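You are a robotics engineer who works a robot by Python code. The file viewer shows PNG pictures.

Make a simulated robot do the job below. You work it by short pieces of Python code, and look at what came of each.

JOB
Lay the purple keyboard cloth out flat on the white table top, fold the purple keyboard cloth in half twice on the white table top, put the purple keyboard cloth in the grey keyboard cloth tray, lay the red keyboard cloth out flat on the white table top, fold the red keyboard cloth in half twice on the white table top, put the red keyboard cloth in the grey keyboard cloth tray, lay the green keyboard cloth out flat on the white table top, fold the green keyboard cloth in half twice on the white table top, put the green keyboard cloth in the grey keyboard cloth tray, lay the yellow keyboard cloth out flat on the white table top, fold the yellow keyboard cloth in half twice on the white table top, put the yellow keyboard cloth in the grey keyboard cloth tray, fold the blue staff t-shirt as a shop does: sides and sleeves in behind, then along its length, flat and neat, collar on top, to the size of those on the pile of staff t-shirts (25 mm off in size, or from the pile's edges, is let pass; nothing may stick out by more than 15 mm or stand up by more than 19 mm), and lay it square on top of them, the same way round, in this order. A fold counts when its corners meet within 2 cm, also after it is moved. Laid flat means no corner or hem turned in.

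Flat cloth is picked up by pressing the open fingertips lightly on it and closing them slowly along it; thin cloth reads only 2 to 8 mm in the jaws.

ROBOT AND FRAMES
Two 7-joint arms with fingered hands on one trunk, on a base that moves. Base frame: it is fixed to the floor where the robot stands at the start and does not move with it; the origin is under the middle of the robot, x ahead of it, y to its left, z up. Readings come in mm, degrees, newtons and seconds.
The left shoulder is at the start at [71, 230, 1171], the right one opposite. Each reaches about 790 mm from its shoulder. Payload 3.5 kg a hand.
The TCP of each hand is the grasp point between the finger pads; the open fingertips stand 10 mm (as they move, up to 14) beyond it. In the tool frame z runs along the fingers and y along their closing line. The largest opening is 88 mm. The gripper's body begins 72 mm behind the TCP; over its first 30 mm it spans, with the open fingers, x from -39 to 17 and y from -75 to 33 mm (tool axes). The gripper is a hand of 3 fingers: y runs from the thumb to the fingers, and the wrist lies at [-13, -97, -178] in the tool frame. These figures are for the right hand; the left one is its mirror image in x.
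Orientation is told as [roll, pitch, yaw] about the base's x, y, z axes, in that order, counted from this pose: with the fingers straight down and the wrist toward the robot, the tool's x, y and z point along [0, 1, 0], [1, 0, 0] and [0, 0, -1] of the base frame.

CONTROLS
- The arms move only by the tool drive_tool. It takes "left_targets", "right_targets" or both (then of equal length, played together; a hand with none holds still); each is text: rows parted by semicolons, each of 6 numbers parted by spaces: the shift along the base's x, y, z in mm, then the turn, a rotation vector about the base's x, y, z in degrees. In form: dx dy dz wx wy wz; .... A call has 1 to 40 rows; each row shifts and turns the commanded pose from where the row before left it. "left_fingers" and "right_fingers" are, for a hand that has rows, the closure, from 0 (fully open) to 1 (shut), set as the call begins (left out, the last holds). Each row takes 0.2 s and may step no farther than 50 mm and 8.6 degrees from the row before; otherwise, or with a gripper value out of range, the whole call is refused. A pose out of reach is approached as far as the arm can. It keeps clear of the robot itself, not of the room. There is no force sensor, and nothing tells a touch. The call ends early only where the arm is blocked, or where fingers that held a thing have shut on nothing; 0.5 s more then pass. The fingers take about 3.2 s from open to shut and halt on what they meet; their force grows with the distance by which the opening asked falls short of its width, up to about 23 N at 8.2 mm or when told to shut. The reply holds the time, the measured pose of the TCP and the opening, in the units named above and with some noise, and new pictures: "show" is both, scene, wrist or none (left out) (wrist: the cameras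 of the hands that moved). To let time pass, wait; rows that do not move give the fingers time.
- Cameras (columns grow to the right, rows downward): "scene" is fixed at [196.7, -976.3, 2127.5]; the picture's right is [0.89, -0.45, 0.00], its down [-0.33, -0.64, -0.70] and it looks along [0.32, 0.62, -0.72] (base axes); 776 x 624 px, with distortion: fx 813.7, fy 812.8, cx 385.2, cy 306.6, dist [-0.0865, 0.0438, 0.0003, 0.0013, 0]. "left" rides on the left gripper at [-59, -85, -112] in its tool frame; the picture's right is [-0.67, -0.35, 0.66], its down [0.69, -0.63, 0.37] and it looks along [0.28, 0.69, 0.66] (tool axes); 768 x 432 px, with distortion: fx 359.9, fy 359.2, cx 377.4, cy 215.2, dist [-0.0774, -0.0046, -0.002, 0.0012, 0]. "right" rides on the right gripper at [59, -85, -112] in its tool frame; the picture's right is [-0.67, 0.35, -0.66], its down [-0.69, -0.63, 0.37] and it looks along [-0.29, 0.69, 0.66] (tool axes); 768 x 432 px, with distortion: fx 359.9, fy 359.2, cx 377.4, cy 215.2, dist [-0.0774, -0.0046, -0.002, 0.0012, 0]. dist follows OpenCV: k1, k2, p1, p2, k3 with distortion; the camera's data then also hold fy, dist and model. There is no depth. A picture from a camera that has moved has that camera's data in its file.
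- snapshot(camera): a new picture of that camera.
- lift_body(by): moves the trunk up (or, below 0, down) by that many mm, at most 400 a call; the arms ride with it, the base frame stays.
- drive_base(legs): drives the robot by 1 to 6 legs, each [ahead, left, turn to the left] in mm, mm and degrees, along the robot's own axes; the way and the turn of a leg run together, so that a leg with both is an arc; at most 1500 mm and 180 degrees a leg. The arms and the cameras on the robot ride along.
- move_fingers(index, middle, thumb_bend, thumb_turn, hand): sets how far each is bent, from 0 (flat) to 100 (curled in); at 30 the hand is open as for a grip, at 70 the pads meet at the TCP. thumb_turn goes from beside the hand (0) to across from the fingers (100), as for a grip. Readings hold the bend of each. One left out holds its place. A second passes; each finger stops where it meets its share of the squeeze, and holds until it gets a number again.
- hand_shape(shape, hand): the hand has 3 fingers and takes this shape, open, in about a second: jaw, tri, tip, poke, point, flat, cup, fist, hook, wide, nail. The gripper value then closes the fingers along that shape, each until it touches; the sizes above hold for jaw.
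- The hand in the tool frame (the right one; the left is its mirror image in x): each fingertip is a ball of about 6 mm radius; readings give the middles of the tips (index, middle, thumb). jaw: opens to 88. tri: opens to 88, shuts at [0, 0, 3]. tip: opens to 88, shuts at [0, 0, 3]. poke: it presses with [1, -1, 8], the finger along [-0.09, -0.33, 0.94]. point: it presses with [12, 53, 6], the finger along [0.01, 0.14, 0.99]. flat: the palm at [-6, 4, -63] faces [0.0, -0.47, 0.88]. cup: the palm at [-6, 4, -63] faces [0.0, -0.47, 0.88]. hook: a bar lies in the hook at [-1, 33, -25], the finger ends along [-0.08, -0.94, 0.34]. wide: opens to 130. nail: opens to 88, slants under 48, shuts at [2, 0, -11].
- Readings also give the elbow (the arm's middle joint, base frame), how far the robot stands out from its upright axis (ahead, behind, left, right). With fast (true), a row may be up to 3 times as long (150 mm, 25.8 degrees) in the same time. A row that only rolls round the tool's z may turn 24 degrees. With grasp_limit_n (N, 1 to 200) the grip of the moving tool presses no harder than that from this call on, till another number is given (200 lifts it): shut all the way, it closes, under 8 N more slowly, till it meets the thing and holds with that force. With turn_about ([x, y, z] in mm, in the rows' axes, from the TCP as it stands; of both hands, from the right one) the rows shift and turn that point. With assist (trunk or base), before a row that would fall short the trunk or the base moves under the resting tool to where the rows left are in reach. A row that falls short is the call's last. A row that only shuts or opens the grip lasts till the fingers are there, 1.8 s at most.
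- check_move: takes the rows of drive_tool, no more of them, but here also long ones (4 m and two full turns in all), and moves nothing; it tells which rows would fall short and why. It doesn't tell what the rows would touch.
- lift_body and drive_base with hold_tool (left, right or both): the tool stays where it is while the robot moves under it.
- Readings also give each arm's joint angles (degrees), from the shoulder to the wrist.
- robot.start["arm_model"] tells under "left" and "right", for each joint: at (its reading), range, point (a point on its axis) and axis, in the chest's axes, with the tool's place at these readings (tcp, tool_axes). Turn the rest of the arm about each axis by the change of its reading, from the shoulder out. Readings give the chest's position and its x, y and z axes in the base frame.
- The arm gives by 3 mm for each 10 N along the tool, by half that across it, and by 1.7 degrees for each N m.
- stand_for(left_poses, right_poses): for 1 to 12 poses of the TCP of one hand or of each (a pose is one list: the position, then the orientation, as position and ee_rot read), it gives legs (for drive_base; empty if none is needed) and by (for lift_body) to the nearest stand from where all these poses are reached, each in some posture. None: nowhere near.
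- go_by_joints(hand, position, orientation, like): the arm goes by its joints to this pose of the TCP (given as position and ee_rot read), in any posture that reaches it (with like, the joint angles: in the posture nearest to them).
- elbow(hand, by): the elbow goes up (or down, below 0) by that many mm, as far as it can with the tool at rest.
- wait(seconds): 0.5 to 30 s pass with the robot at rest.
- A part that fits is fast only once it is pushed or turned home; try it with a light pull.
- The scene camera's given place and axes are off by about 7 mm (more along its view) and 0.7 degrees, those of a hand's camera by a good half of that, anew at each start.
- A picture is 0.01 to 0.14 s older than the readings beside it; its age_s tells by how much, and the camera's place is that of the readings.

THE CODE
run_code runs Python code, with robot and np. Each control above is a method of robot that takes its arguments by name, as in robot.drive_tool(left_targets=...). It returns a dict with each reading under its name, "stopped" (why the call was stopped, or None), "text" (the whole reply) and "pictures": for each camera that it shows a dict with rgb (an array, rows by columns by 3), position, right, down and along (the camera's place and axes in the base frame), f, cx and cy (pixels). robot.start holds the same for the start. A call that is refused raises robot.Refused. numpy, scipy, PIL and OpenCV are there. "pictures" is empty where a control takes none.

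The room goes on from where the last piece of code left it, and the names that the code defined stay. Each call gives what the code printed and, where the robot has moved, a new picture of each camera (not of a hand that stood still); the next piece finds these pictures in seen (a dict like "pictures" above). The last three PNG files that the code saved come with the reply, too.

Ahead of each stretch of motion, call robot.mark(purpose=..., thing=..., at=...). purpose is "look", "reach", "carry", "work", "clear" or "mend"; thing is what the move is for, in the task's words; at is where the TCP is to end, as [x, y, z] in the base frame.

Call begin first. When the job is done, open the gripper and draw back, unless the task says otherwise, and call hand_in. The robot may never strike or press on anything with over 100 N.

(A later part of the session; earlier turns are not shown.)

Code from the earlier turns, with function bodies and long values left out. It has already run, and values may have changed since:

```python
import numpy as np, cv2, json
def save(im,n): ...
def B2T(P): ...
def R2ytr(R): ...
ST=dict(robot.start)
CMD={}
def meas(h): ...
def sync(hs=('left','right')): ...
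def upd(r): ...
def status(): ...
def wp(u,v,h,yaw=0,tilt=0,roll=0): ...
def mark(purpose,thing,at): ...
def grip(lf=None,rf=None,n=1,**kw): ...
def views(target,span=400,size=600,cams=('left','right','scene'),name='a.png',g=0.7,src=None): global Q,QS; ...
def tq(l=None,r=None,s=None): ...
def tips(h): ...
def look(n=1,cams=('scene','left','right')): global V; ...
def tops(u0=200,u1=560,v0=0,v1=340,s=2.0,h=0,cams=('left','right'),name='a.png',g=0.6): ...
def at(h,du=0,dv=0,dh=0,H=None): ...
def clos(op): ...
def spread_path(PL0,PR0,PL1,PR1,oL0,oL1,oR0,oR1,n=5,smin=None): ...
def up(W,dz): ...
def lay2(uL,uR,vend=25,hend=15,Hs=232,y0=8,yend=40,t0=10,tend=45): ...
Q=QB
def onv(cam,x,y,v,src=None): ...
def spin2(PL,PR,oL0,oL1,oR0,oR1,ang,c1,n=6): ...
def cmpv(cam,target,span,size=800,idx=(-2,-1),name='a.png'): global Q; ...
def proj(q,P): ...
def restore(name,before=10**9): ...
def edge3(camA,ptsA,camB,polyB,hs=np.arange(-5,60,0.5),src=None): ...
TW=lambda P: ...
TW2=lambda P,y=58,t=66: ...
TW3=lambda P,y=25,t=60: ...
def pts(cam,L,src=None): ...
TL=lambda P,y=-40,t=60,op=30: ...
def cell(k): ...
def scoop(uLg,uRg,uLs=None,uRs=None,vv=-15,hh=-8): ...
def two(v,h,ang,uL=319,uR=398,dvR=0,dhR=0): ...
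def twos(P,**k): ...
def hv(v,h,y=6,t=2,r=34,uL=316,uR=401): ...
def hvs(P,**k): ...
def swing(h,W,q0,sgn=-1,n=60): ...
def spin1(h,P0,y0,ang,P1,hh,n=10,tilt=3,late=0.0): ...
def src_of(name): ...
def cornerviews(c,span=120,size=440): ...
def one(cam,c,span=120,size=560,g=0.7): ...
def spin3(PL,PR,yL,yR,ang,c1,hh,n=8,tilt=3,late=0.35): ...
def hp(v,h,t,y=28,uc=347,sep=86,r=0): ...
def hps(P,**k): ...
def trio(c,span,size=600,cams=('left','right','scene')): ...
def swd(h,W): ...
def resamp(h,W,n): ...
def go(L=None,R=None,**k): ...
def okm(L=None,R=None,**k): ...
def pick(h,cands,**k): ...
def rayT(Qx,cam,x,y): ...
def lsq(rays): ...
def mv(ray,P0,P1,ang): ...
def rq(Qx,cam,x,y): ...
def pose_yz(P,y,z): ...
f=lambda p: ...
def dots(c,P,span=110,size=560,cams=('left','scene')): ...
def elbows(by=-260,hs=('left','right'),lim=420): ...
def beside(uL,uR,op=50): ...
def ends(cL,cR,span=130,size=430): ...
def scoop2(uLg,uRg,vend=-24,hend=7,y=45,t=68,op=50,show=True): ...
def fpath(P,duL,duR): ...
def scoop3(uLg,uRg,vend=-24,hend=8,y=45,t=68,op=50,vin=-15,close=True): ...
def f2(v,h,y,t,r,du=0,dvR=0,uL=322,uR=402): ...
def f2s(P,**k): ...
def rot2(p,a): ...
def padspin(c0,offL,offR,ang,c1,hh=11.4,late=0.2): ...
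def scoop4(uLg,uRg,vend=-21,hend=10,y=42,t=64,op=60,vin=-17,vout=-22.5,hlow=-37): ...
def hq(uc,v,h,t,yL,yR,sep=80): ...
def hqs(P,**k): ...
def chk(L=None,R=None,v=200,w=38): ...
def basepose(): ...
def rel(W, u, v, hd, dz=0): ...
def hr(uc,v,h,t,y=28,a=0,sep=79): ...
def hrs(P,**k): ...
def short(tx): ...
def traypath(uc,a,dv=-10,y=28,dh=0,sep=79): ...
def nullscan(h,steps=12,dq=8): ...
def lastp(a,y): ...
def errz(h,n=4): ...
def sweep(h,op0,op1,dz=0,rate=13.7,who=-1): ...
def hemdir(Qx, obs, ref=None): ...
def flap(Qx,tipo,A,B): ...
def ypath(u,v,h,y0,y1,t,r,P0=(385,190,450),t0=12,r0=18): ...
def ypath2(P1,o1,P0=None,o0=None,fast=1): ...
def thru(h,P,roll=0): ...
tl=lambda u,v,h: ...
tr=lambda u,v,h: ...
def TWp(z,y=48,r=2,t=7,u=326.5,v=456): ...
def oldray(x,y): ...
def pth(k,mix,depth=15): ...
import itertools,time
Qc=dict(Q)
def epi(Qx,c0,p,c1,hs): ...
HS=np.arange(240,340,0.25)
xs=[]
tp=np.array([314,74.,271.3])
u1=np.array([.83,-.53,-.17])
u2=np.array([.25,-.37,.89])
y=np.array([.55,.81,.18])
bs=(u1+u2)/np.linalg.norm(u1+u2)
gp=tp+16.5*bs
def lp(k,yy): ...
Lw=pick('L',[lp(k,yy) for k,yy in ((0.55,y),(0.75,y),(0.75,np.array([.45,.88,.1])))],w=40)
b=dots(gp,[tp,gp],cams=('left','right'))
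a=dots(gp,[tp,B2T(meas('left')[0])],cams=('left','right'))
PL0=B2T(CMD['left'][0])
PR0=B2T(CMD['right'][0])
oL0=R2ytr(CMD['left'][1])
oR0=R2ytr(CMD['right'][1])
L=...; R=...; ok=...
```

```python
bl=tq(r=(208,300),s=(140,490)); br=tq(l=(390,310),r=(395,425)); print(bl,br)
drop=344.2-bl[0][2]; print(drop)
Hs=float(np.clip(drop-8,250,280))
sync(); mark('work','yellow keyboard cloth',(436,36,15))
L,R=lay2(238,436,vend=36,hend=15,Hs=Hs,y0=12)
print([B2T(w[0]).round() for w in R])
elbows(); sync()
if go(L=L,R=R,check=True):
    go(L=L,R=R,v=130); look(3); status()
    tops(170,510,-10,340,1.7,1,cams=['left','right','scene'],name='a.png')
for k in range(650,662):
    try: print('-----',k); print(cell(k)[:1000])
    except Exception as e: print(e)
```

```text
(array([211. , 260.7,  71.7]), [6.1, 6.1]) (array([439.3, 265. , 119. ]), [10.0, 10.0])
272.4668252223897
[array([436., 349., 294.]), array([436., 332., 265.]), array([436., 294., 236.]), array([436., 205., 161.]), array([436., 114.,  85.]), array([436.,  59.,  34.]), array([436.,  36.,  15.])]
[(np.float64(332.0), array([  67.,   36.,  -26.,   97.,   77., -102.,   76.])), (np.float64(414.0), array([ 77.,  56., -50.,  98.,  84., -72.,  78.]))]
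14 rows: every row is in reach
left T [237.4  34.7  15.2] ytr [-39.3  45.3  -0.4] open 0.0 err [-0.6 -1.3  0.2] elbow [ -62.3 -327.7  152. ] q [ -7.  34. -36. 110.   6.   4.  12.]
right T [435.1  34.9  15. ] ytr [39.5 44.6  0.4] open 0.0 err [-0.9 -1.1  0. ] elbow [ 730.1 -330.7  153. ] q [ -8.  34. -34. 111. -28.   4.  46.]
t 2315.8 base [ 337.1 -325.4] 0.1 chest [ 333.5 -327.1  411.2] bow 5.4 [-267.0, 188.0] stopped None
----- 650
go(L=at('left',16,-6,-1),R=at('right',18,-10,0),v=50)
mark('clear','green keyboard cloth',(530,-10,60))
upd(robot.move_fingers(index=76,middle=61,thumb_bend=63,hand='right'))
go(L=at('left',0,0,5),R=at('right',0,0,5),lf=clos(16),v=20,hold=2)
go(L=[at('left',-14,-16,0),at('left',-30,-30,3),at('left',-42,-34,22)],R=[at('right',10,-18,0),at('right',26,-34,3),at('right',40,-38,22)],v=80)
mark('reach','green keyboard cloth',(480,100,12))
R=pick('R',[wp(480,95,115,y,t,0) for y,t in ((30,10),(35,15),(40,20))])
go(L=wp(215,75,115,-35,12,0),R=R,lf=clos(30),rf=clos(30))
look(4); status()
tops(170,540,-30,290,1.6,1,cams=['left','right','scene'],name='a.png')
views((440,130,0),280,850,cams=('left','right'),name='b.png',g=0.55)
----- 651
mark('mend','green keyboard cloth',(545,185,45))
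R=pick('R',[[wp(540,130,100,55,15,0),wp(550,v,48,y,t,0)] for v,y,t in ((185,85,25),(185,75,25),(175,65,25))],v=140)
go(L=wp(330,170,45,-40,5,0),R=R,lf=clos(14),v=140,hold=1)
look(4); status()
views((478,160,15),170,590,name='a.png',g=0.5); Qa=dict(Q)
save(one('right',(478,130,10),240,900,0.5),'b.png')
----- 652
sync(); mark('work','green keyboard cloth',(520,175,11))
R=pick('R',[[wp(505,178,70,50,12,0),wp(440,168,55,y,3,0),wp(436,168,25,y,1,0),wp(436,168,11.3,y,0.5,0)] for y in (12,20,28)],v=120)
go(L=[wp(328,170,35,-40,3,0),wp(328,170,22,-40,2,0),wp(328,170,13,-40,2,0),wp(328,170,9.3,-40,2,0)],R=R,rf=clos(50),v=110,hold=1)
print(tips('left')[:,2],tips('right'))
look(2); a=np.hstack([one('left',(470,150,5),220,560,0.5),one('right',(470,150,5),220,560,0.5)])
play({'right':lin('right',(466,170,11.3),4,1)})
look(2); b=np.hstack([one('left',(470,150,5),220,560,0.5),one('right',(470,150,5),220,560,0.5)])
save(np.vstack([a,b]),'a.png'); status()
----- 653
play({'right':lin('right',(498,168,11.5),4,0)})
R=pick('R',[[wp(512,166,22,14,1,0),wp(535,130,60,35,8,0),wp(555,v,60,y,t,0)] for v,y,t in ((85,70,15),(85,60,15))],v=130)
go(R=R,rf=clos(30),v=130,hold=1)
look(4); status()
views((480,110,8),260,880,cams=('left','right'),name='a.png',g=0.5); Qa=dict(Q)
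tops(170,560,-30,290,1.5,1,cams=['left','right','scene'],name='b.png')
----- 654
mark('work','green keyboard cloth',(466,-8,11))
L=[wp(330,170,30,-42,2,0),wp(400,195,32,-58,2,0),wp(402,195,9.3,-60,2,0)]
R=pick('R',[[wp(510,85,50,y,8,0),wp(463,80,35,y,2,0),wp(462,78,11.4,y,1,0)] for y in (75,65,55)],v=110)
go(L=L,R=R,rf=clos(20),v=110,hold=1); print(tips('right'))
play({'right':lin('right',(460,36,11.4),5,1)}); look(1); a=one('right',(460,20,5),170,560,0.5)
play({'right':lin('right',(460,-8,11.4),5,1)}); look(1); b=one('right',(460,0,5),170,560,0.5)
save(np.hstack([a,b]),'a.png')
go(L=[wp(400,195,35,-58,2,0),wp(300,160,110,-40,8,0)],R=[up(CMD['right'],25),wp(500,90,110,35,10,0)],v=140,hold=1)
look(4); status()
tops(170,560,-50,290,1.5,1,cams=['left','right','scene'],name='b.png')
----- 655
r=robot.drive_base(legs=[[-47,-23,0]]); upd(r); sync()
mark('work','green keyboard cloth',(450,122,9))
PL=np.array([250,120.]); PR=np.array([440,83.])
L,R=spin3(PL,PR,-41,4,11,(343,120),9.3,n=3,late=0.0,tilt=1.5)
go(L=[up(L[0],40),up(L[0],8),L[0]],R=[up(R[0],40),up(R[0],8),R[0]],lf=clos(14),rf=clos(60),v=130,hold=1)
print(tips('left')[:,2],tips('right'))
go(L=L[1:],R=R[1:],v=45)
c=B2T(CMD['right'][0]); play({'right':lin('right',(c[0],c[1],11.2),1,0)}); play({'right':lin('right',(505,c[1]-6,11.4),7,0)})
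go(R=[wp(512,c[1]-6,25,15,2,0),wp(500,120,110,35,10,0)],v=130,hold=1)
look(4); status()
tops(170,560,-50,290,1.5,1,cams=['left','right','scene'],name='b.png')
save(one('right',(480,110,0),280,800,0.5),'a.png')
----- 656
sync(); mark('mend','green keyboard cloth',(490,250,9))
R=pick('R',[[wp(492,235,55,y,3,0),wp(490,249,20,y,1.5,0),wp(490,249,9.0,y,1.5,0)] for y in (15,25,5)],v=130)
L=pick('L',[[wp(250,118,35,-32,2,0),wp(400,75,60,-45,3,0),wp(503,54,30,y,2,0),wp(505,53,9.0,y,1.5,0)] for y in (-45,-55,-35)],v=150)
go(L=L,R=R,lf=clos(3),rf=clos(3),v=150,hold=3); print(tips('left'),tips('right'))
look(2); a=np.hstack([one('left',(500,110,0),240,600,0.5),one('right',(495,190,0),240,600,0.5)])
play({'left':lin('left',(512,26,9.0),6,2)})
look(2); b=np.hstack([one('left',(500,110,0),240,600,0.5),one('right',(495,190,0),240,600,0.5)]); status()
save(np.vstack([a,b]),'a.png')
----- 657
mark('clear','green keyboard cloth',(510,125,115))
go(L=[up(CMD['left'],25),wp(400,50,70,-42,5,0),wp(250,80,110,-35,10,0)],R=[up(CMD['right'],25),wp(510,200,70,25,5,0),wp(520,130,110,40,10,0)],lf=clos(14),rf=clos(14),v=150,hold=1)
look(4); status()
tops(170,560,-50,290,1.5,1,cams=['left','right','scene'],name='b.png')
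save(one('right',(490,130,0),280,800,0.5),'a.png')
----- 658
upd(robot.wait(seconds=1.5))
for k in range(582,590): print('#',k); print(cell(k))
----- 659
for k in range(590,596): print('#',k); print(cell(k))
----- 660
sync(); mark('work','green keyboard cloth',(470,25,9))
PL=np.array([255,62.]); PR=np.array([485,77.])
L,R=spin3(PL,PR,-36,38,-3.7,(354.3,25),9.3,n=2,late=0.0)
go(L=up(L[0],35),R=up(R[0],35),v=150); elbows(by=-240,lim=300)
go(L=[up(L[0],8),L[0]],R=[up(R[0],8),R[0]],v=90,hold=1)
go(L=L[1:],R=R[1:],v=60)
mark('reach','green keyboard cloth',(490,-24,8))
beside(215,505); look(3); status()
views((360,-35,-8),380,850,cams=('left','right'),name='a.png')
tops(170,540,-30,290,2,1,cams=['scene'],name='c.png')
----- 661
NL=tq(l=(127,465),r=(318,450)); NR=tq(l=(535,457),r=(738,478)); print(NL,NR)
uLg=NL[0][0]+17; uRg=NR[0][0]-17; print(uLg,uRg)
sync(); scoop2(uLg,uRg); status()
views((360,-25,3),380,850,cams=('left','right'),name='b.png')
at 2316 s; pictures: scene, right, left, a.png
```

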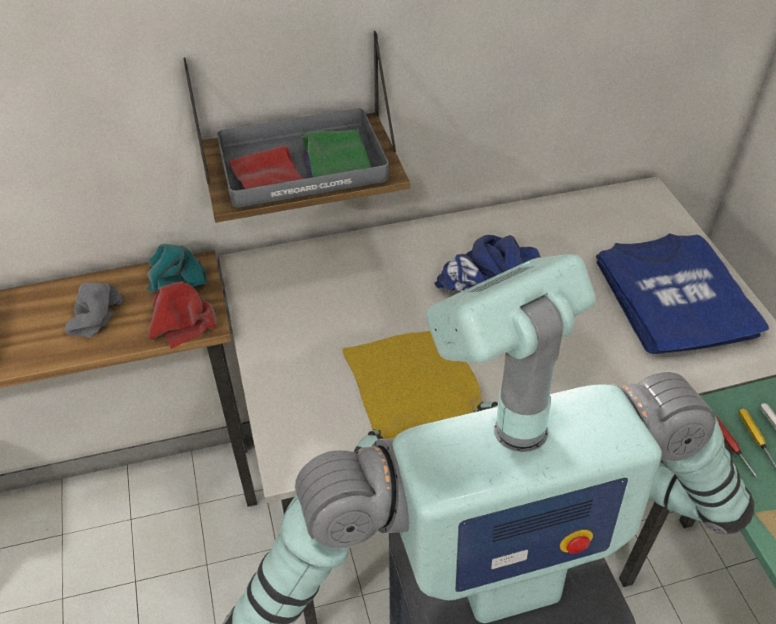

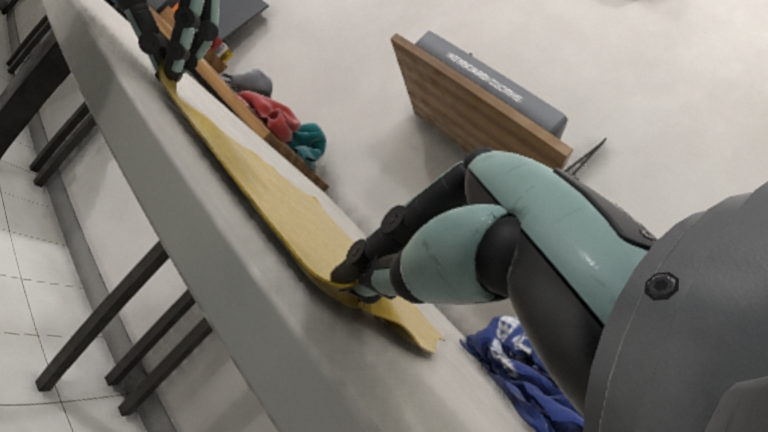

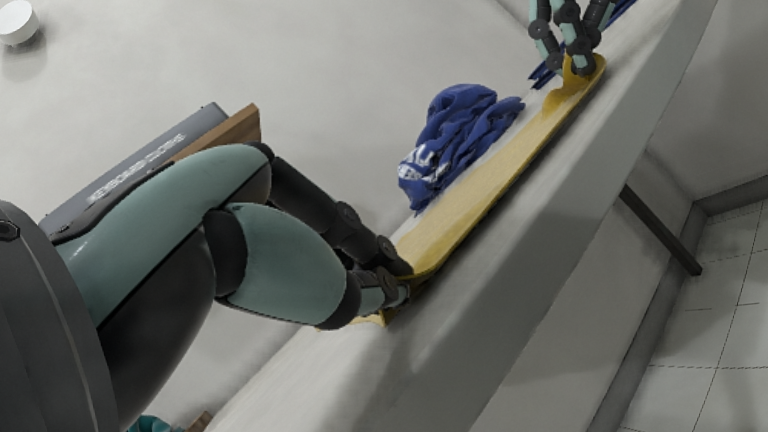

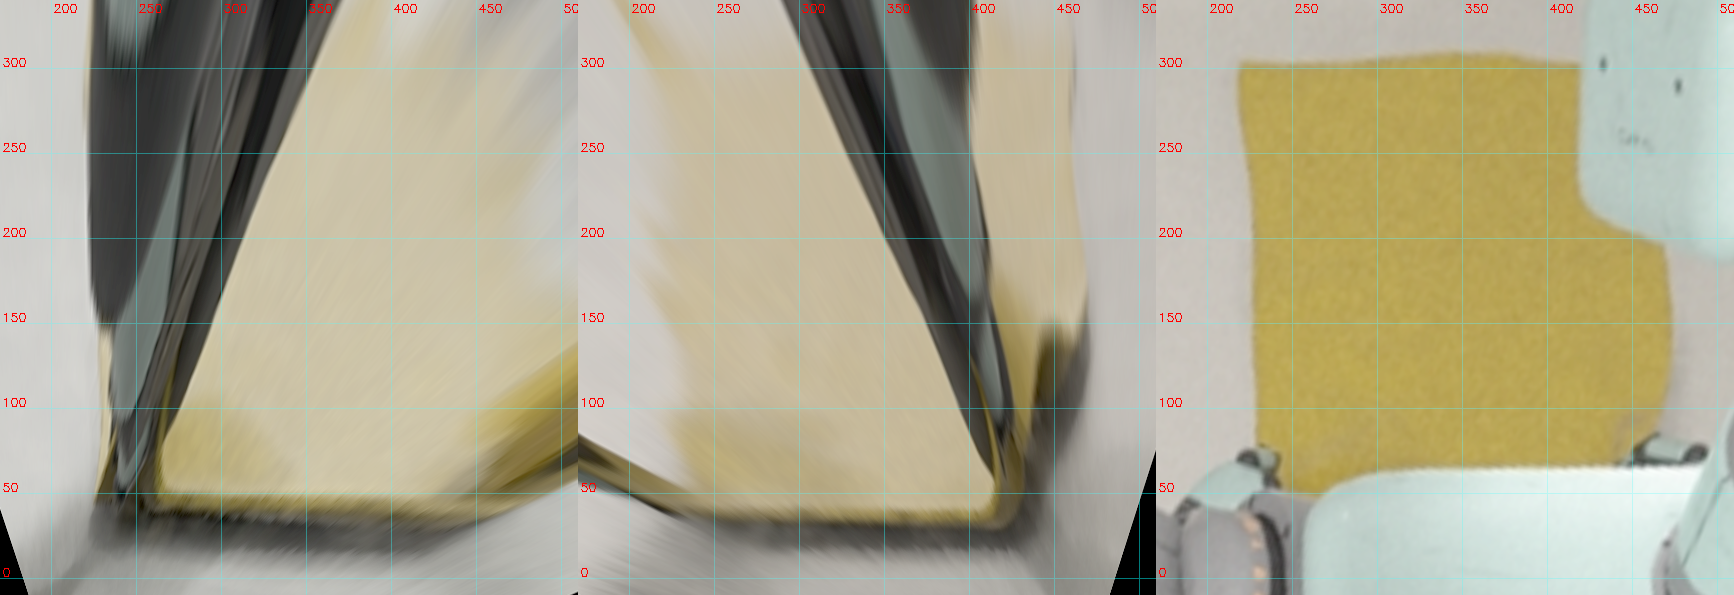

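```python
print(ST['left_bend'],ST['right_bend'])
sync(); mark('clear','yellow keyboard cloth',(480,-5,40))
go(L=at('left',0,0,5),R=at('right',0,0,5),lf=clos(18),rf=clos(18),v=20,hold=3)
look(1); a=np.hstack([one('right',(436,35,10),120,500,0.6),one('left',(238,35,10),120,500,0.6)])
go(L=[at('left',-14,-16,0),at('left',-30,-30,3),at('left',-42,-34,22)],R=[at('right',12,-17,0),at('right',28,-32,3),at('right',42,-36,22)],v=80)
mark('reach','yellow keyboard cloth',(420,130,12))
R=pick('R',[wp(470,120,125,y,t,0) for y,t in ((35,10),(35,15),(40,20))])
go(L=wp(225,110,125,-35,12,0),R=R,lf=clos(14),rf=clos(14))
look(4); status()
tops(170,510,-10,340,1.7,1,cams=['left','right','scene'],name='a.png')
views((345,150,0),340,850,cams=('left','right'),name='b.png',g=0.7); save(a,'c.png')
```

```text
[71.0, 72.0, 70.0, 100.0] [72.0, 68.0, 70.0, 100.0]
left T [224.5 110.9 126. ] ytr [-35.2  11.9   0.1] open 13.6 err [-0.5  0.9  1. ] elbow [ -87. -151.  203.] q [ 27.  43. -34. 126.  52. -76.  46.]
right T [471.1 120.8 125.8] ytr [35.2 10.   0.1] open 12.9 err [1.1 0.8 0.8] elbow [ 808. -107.  321.] q [ 47.  64. -59. 125.  49. -56.  62.]
t 2321.5 base [ 337.1 -325.5] 0.1 chest [ 333.9 -325.7  410.9] bow 5.5 [-267.0, 188.0] stopped None
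at 2321 s; pictures: scene, right, left, a.png, b.png, c.png
```

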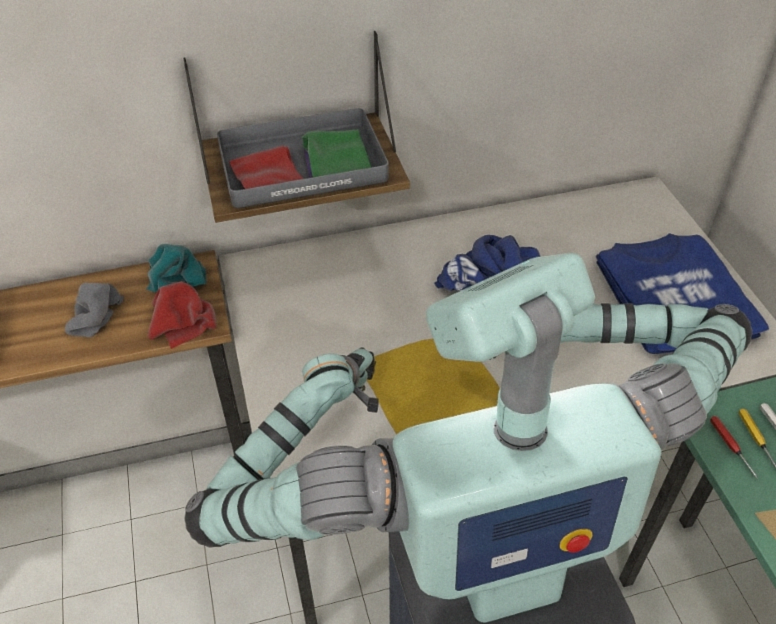

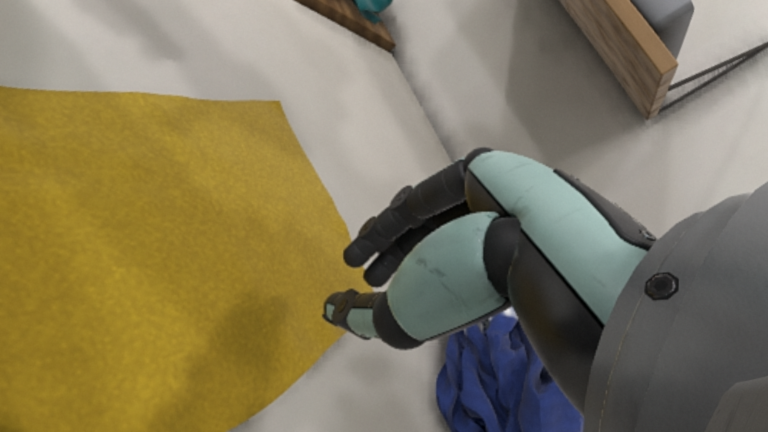

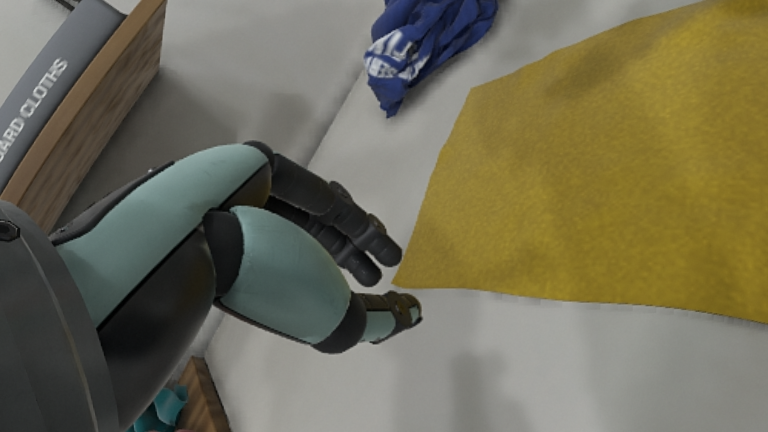

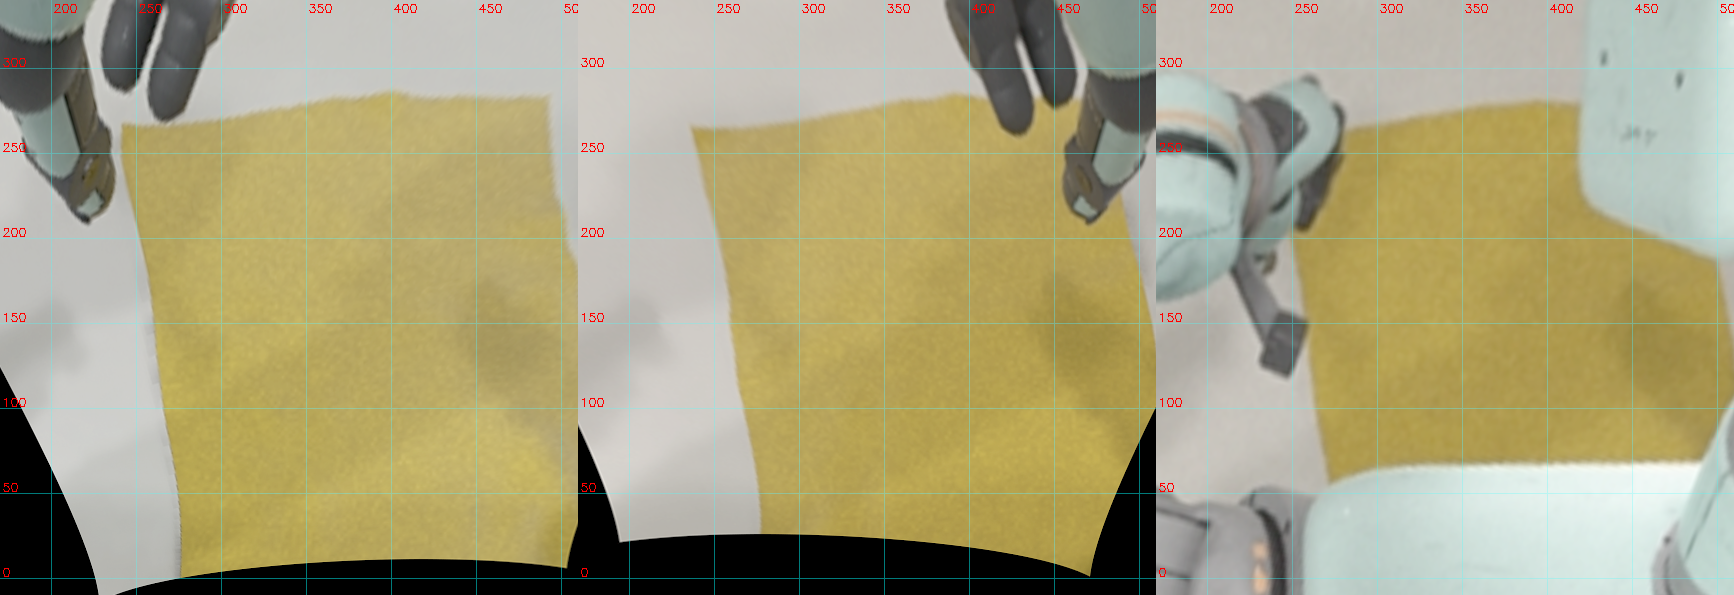

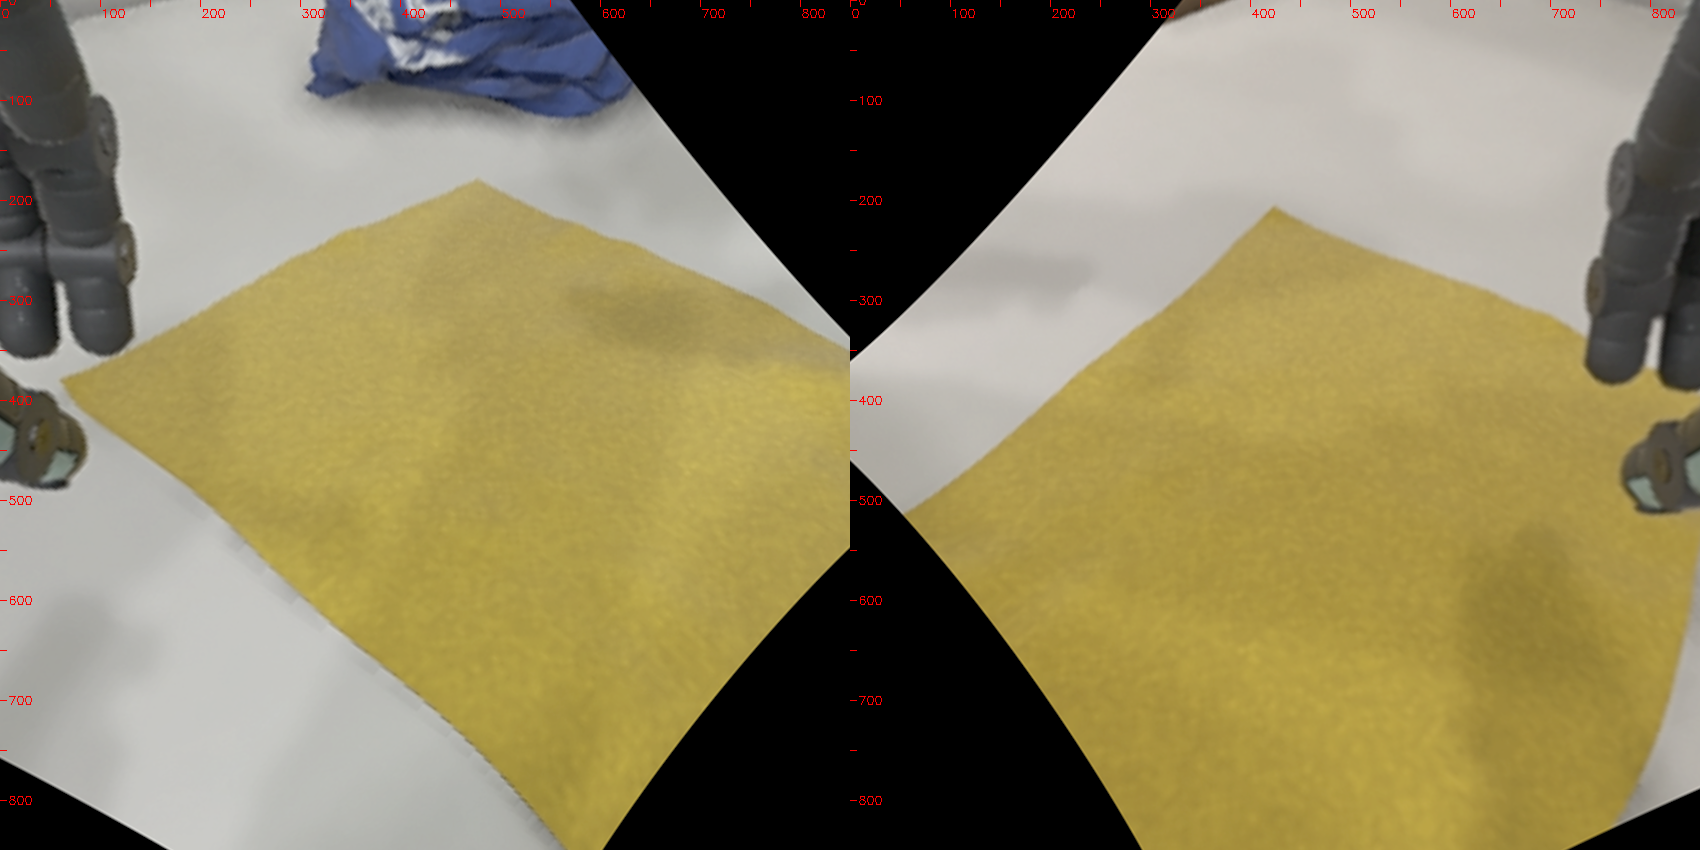

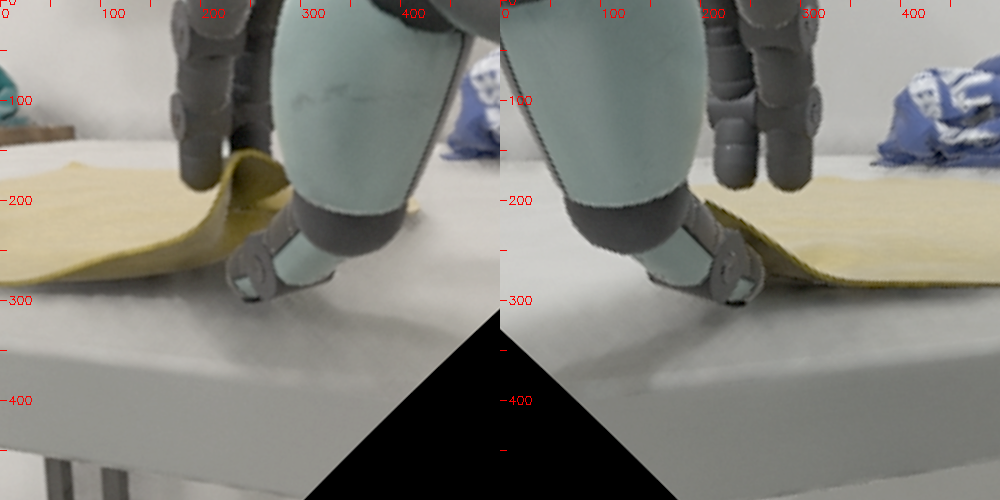

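```python
sync(); mark('reach','yellow keyboard cloth',(470,110,12))
r=robot.drive_base(legs=[[-49,-23,0]]); upd(r); sync()
L=pick('L',[wp(290,v,105,y,3,0) for v,y in ((70,-80),(70,-70))]); R=pick('R',[wp(500,v,105,y,5,0) for v,y in ((50,55),(50,45))])
go(L=L,R=R,lf=clos(14),rf=clos(14)); look(4); status()
tops(210,570,-70,310,1.6,1,cams=['left','right','scene'],name='a.png')
views((400,10,0),340,850,cams=('left','right'),name='b.png',g=0.7)
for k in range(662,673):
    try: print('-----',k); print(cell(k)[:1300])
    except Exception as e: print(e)
```

```text
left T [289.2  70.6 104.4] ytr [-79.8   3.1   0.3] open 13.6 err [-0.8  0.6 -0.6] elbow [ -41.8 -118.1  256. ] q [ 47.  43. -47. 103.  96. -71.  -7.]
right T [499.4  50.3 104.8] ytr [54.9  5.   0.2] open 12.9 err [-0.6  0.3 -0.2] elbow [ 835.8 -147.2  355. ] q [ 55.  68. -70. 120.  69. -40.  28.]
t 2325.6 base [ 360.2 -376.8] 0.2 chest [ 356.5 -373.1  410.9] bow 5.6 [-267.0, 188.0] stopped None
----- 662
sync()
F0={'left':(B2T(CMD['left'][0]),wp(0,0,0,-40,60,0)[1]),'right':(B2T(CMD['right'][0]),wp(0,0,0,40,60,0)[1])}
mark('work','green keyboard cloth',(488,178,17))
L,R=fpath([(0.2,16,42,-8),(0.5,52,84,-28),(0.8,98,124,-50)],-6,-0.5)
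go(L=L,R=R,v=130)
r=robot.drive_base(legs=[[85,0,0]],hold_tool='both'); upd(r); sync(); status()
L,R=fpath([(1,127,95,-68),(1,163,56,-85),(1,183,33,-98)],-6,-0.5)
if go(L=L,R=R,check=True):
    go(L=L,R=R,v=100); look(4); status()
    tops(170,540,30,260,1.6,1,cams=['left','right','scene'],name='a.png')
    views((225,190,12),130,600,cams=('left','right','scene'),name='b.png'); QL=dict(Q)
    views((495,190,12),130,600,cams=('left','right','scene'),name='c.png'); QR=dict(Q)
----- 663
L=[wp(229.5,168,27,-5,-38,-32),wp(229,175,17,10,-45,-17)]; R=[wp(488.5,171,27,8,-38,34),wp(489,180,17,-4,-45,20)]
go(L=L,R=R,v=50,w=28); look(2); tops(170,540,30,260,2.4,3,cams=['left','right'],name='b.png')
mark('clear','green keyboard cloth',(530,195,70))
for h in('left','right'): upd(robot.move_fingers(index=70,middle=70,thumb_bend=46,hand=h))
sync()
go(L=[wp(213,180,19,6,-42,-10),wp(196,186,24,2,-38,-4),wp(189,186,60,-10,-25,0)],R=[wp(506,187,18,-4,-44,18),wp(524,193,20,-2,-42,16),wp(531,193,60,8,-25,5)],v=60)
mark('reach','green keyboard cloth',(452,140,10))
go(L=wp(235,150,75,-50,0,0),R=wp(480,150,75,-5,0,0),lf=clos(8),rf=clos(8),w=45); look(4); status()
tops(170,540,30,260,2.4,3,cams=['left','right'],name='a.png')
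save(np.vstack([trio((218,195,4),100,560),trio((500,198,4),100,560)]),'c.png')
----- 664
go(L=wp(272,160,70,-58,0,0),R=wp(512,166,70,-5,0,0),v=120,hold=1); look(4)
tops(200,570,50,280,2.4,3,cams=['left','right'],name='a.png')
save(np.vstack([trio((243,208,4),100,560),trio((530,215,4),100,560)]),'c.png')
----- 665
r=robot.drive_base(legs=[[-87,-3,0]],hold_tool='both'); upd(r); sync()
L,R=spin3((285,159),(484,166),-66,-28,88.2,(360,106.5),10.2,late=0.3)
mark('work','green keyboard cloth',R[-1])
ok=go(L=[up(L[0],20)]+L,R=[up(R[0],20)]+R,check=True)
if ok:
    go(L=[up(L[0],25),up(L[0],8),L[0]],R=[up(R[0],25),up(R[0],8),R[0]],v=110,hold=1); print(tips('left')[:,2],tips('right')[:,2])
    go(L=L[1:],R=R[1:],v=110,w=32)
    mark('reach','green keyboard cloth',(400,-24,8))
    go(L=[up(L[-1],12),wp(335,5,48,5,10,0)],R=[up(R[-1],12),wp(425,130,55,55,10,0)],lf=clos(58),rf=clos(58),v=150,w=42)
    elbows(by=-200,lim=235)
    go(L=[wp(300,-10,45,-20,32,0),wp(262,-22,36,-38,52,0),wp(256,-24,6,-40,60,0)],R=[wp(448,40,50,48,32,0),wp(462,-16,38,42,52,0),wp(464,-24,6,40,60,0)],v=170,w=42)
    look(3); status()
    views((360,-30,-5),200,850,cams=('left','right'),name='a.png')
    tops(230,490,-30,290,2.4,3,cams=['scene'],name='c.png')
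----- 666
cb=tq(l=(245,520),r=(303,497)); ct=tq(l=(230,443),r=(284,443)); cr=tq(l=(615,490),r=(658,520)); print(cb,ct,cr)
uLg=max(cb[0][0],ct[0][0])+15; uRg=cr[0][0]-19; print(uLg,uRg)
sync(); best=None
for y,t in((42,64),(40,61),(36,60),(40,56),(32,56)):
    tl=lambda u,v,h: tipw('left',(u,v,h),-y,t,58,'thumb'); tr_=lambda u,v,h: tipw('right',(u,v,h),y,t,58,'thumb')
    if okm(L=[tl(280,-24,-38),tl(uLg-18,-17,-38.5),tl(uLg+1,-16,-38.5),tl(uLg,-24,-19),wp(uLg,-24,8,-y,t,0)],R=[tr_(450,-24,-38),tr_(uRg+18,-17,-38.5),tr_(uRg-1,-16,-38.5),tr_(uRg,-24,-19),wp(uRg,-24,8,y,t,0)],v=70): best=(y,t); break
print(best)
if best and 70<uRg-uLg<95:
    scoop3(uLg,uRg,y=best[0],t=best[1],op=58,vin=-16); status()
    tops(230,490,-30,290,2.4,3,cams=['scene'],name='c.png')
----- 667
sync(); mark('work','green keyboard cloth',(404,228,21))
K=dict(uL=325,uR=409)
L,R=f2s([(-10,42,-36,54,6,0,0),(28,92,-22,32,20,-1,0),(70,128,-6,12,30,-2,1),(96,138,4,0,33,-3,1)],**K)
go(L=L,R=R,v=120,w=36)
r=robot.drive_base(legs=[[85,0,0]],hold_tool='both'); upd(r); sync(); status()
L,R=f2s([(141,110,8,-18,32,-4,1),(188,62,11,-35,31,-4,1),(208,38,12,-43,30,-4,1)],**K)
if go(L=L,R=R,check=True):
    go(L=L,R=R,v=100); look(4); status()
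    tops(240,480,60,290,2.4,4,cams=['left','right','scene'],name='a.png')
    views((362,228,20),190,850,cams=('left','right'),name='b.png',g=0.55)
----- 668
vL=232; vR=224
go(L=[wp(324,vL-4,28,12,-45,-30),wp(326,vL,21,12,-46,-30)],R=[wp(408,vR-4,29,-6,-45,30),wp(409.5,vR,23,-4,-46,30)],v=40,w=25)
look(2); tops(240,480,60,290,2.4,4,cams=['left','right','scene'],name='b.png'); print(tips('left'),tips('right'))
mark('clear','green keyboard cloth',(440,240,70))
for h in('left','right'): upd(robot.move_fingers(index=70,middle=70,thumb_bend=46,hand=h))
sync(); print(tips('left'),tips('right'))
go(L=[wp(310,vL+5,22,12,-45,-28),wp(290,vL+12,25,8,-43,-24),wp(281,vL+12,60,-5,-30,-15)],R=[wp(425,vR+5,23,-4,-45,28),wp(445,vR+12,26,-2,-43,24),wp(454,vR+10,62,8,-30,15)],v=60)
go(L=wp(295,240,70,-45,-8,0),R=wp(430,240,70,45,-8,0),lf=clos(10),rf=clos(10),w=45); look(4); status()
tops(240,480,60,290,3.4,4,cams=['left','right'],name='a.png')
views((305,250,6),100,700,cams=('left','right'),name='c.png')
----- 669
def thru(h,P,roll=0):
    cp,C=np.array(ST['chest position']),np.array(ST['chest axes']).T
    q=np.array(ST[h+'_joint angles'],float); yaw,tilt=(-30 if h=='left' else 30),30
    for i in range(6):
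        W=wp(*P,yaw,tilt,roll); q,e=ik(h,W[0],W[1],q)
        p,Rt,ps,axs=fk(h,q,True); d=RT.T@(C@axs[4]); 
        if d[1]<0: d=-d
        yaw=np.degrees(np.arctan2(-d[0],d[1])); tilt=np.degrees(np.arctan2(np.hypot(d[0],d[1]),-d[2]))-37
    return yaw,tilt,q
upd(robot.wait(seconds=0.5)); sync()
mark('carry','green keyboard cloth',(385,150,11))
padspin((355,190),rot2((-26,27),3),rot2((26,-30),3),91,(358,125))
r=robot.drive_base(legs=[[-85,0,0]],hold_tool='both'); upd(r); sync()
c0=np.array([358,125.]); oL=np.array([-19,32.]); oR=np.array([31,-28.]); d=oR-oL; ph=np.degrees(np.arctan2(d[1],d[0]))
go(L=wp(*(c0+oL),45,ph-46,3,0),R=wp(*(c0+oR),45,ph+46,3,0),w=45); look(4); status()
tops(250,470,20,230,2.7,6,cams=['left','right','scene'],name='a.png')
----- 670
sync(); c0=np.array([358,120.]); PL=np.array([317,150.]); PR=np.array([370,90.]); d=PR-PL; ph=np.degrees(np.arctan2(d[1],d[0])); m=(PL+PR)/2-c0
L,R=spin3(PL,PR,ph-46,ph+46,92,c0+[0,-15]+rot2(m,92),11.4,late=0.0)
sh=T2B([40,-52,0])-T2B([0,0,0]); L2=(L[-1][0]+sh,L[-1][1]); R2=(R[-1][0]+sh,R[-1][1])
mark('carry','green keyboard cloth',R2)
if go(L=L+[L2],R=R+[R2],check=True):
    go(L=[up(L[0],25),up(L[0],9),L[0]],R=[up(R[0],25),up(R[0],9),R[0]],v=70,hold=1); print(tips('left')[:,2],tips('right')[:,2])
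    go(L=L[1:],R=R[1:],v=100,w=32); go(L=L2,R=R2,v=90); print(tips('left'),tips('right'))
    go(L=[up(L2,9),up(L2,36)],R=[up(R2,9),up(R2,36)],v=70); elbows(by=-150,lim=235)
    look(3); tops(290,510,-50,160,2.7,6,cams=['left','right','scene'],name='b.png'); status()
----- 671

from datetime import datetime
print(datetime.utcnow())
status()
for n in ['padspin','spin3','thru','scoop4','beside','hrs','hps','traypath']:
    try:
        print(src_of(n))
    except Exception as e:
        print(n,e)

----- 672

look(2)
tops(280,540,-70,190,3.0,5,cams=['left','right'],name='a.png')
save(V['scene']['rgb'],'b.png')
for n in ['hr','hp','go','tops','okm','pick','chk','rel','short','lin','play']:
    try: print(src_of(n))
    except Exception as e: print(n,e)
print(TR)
at 2326 s; pictures: scene, right, left, a.png, b.png
```

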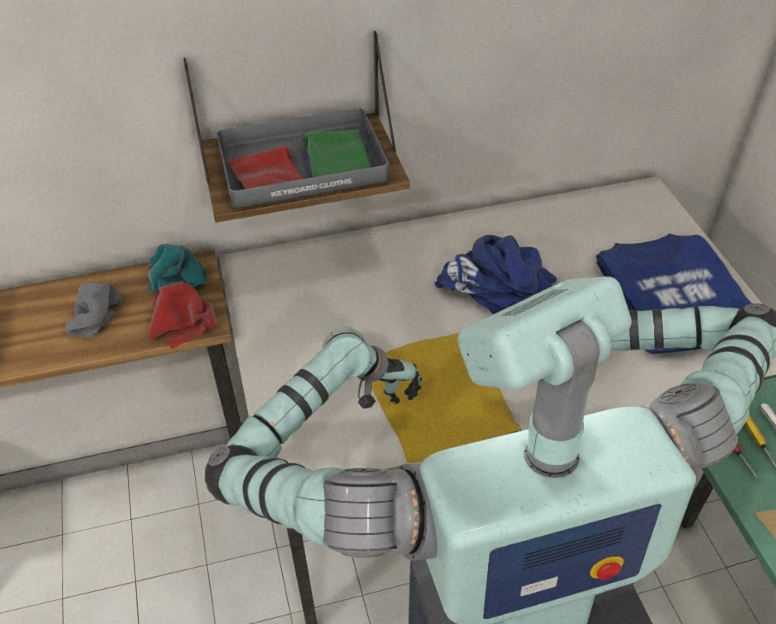

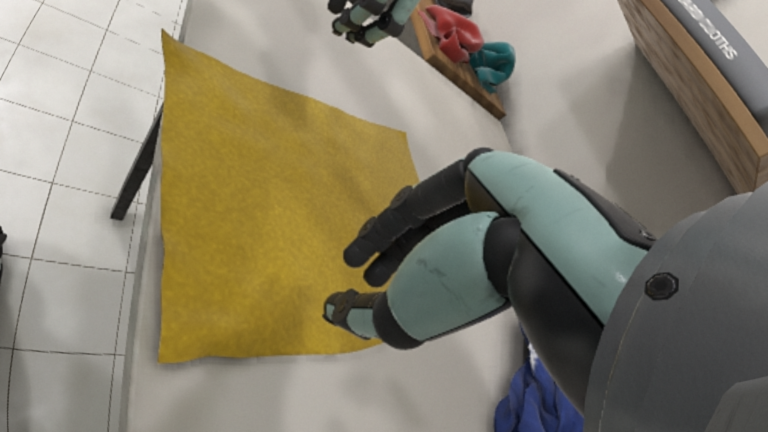

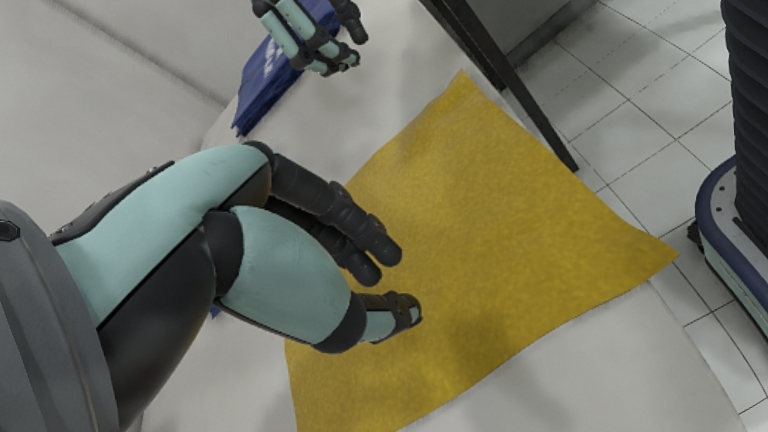

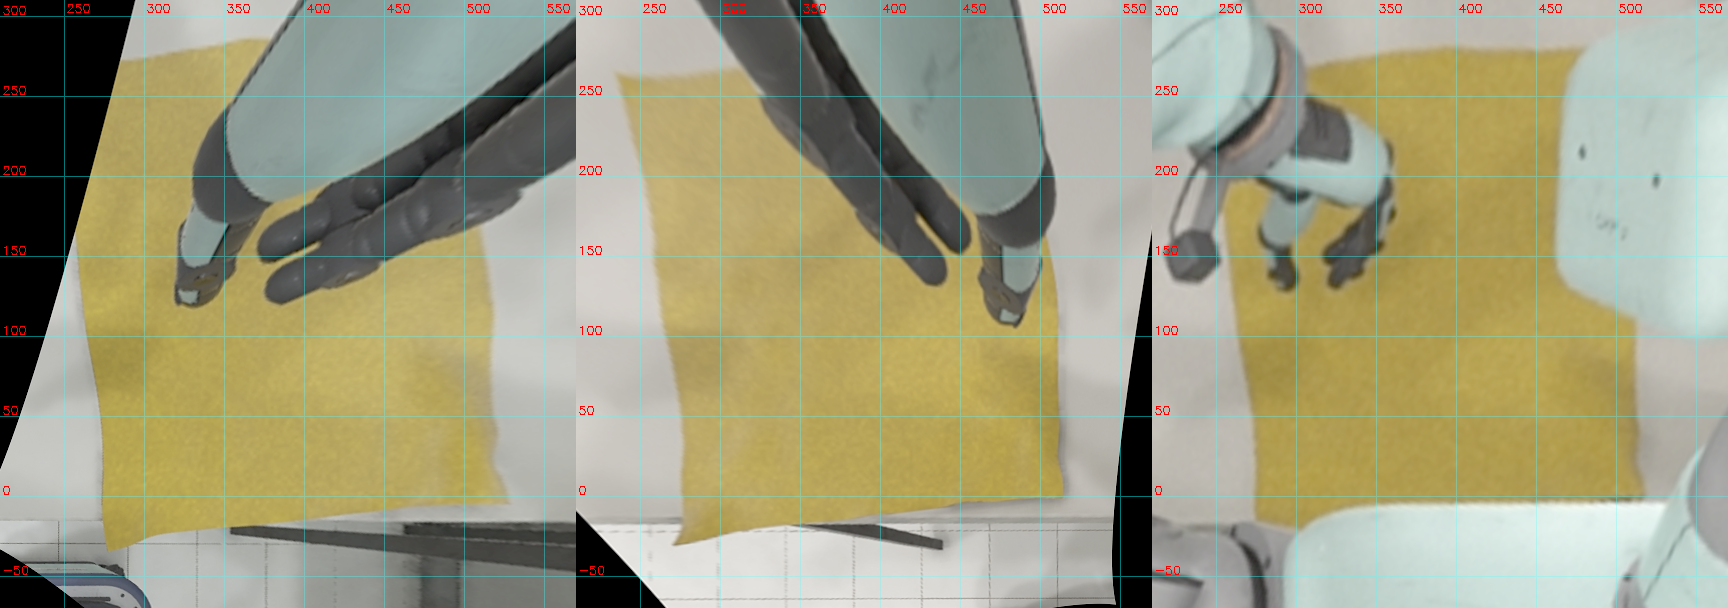

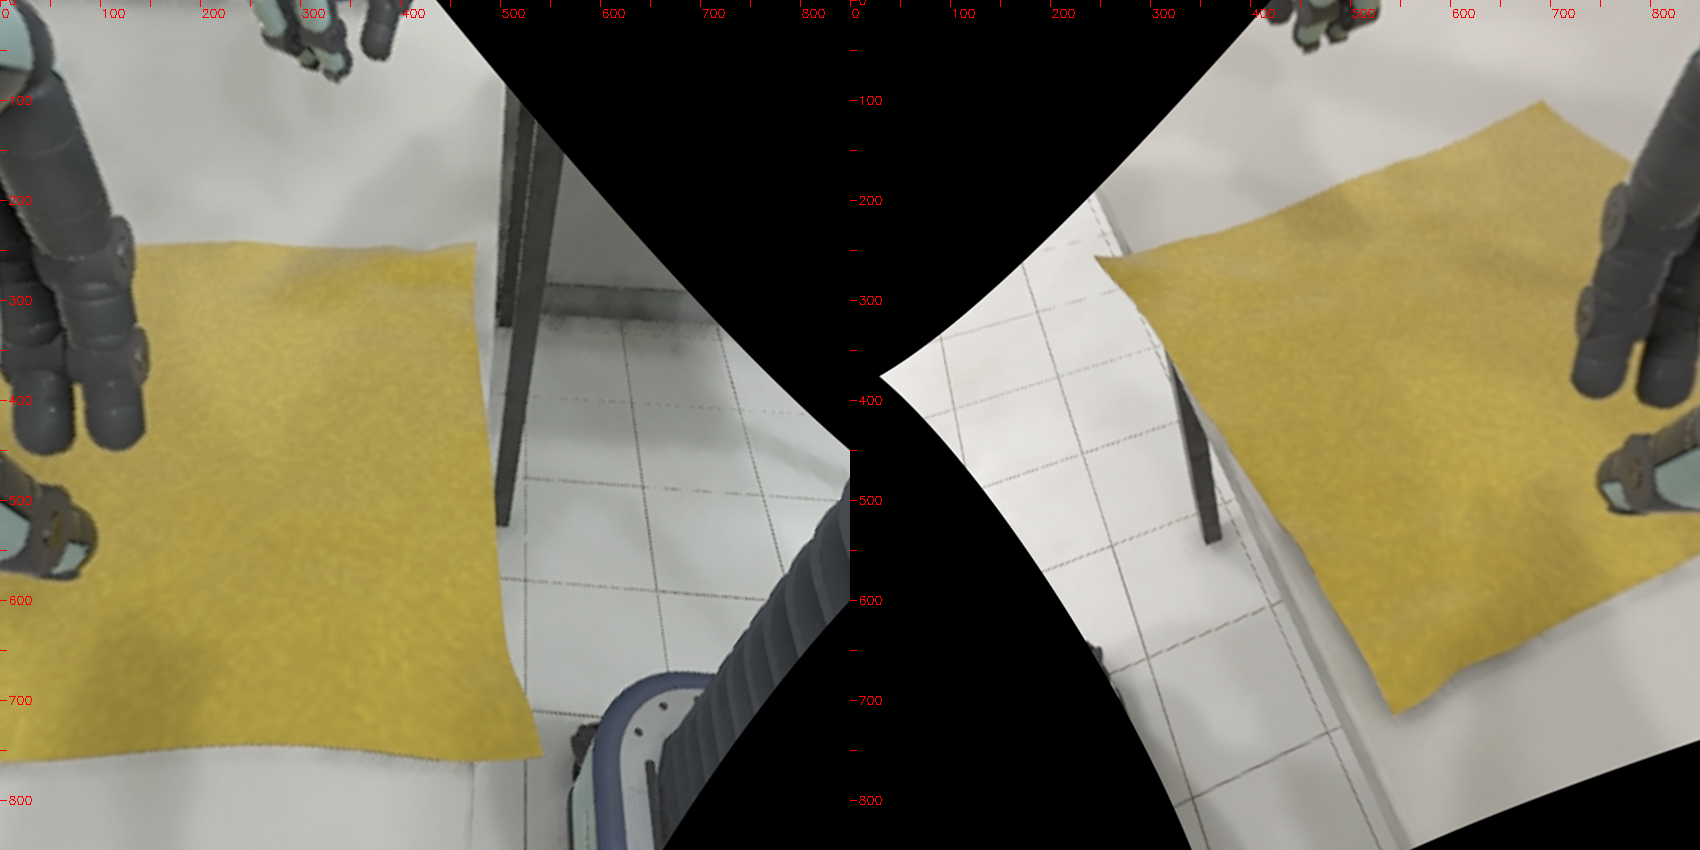

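```python
sync(); ts=[0,.12,.25,.38,.5,.65,.8,.9,1.]
cs=np.array([np.interp(ts,[0,.25,.5,.8,1],[379,374,368,362,360]),np.interp(ts,[0,.25,.5,.8,1],[129,165,176,148,124])]).T
L=[];R=[]
for t,c in zip(ts,cs):
    a=83.7*min(1,t*1.08); o=rot2((88,0),a)
    L.append(wp(*(c-o),9.4,-66+a,2,0)); R.append(wp(*(c+o),9.4,-28+a,2,0))
mark('work','yellow keyboard cloth',R[-1])
go(L=up(L[0],40),R=up(R[0],40),v=150,w=45)
assert go(L=L,R=R,check=True)
go(L=[up(L[0],8),L[0]],R=[up(R[0],8),R[0]],v=90,hold=1); print(tips('left')[:,2],tips('right')[:,2])
go(L=L[1:],R=R[1:],v=90,w=26)
mark('reach','yellow keyboard cloth',(480,75,45))
L2=pick('L',[[up(L[-1],14),wp(300,55,55,-10,5,0),wp(245,75,70,-45,5,0)]],w=42); R2=pick('R',[[up(R[-1],14),wp(430,150,55,50,5,0),wp(480,80,70,45,5,0)]],w=42)
go(L=L2,R=R2,v=150,w=42,hold=2); look(4); status()
tops(180,540,-50,290,1.6,1,cams=['left','right','scene'],name='a.png')
views((360,110,0),340,850,cams=('left','right'),name='b.png',g=0.8)
```

```text
14 rows: every row is in reach
[8.8 8.3 9.2] [9.1 8.7 8.7]
left T [245.2  75.3  70. ] ytr [-45.3   5.1  -0.1] open 12.7 err [0.2 0.3 0. ] elbow [ -71.3 -172.2  229. ] q [ 34.  47. -44. 113.  61. -64.  32.]
right T [478.1  79.8  69.9] ytr [45.3  5.1 -0.3] open 12.7 err [-1.9 -0.2 -0.1] elbow [ 808.  -131.6  312. ] q [ 52.  59. -68. 114.  55. -46.  44.]
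t 2336.3 base [ 360.2 -376.8] 0.2 chest [ 356.2 -372.9  410.4] bow 5.6 [-267.0, 188.0] stopped None
at 2336 s; pictures: scene, right, left, a.png, b.png
```

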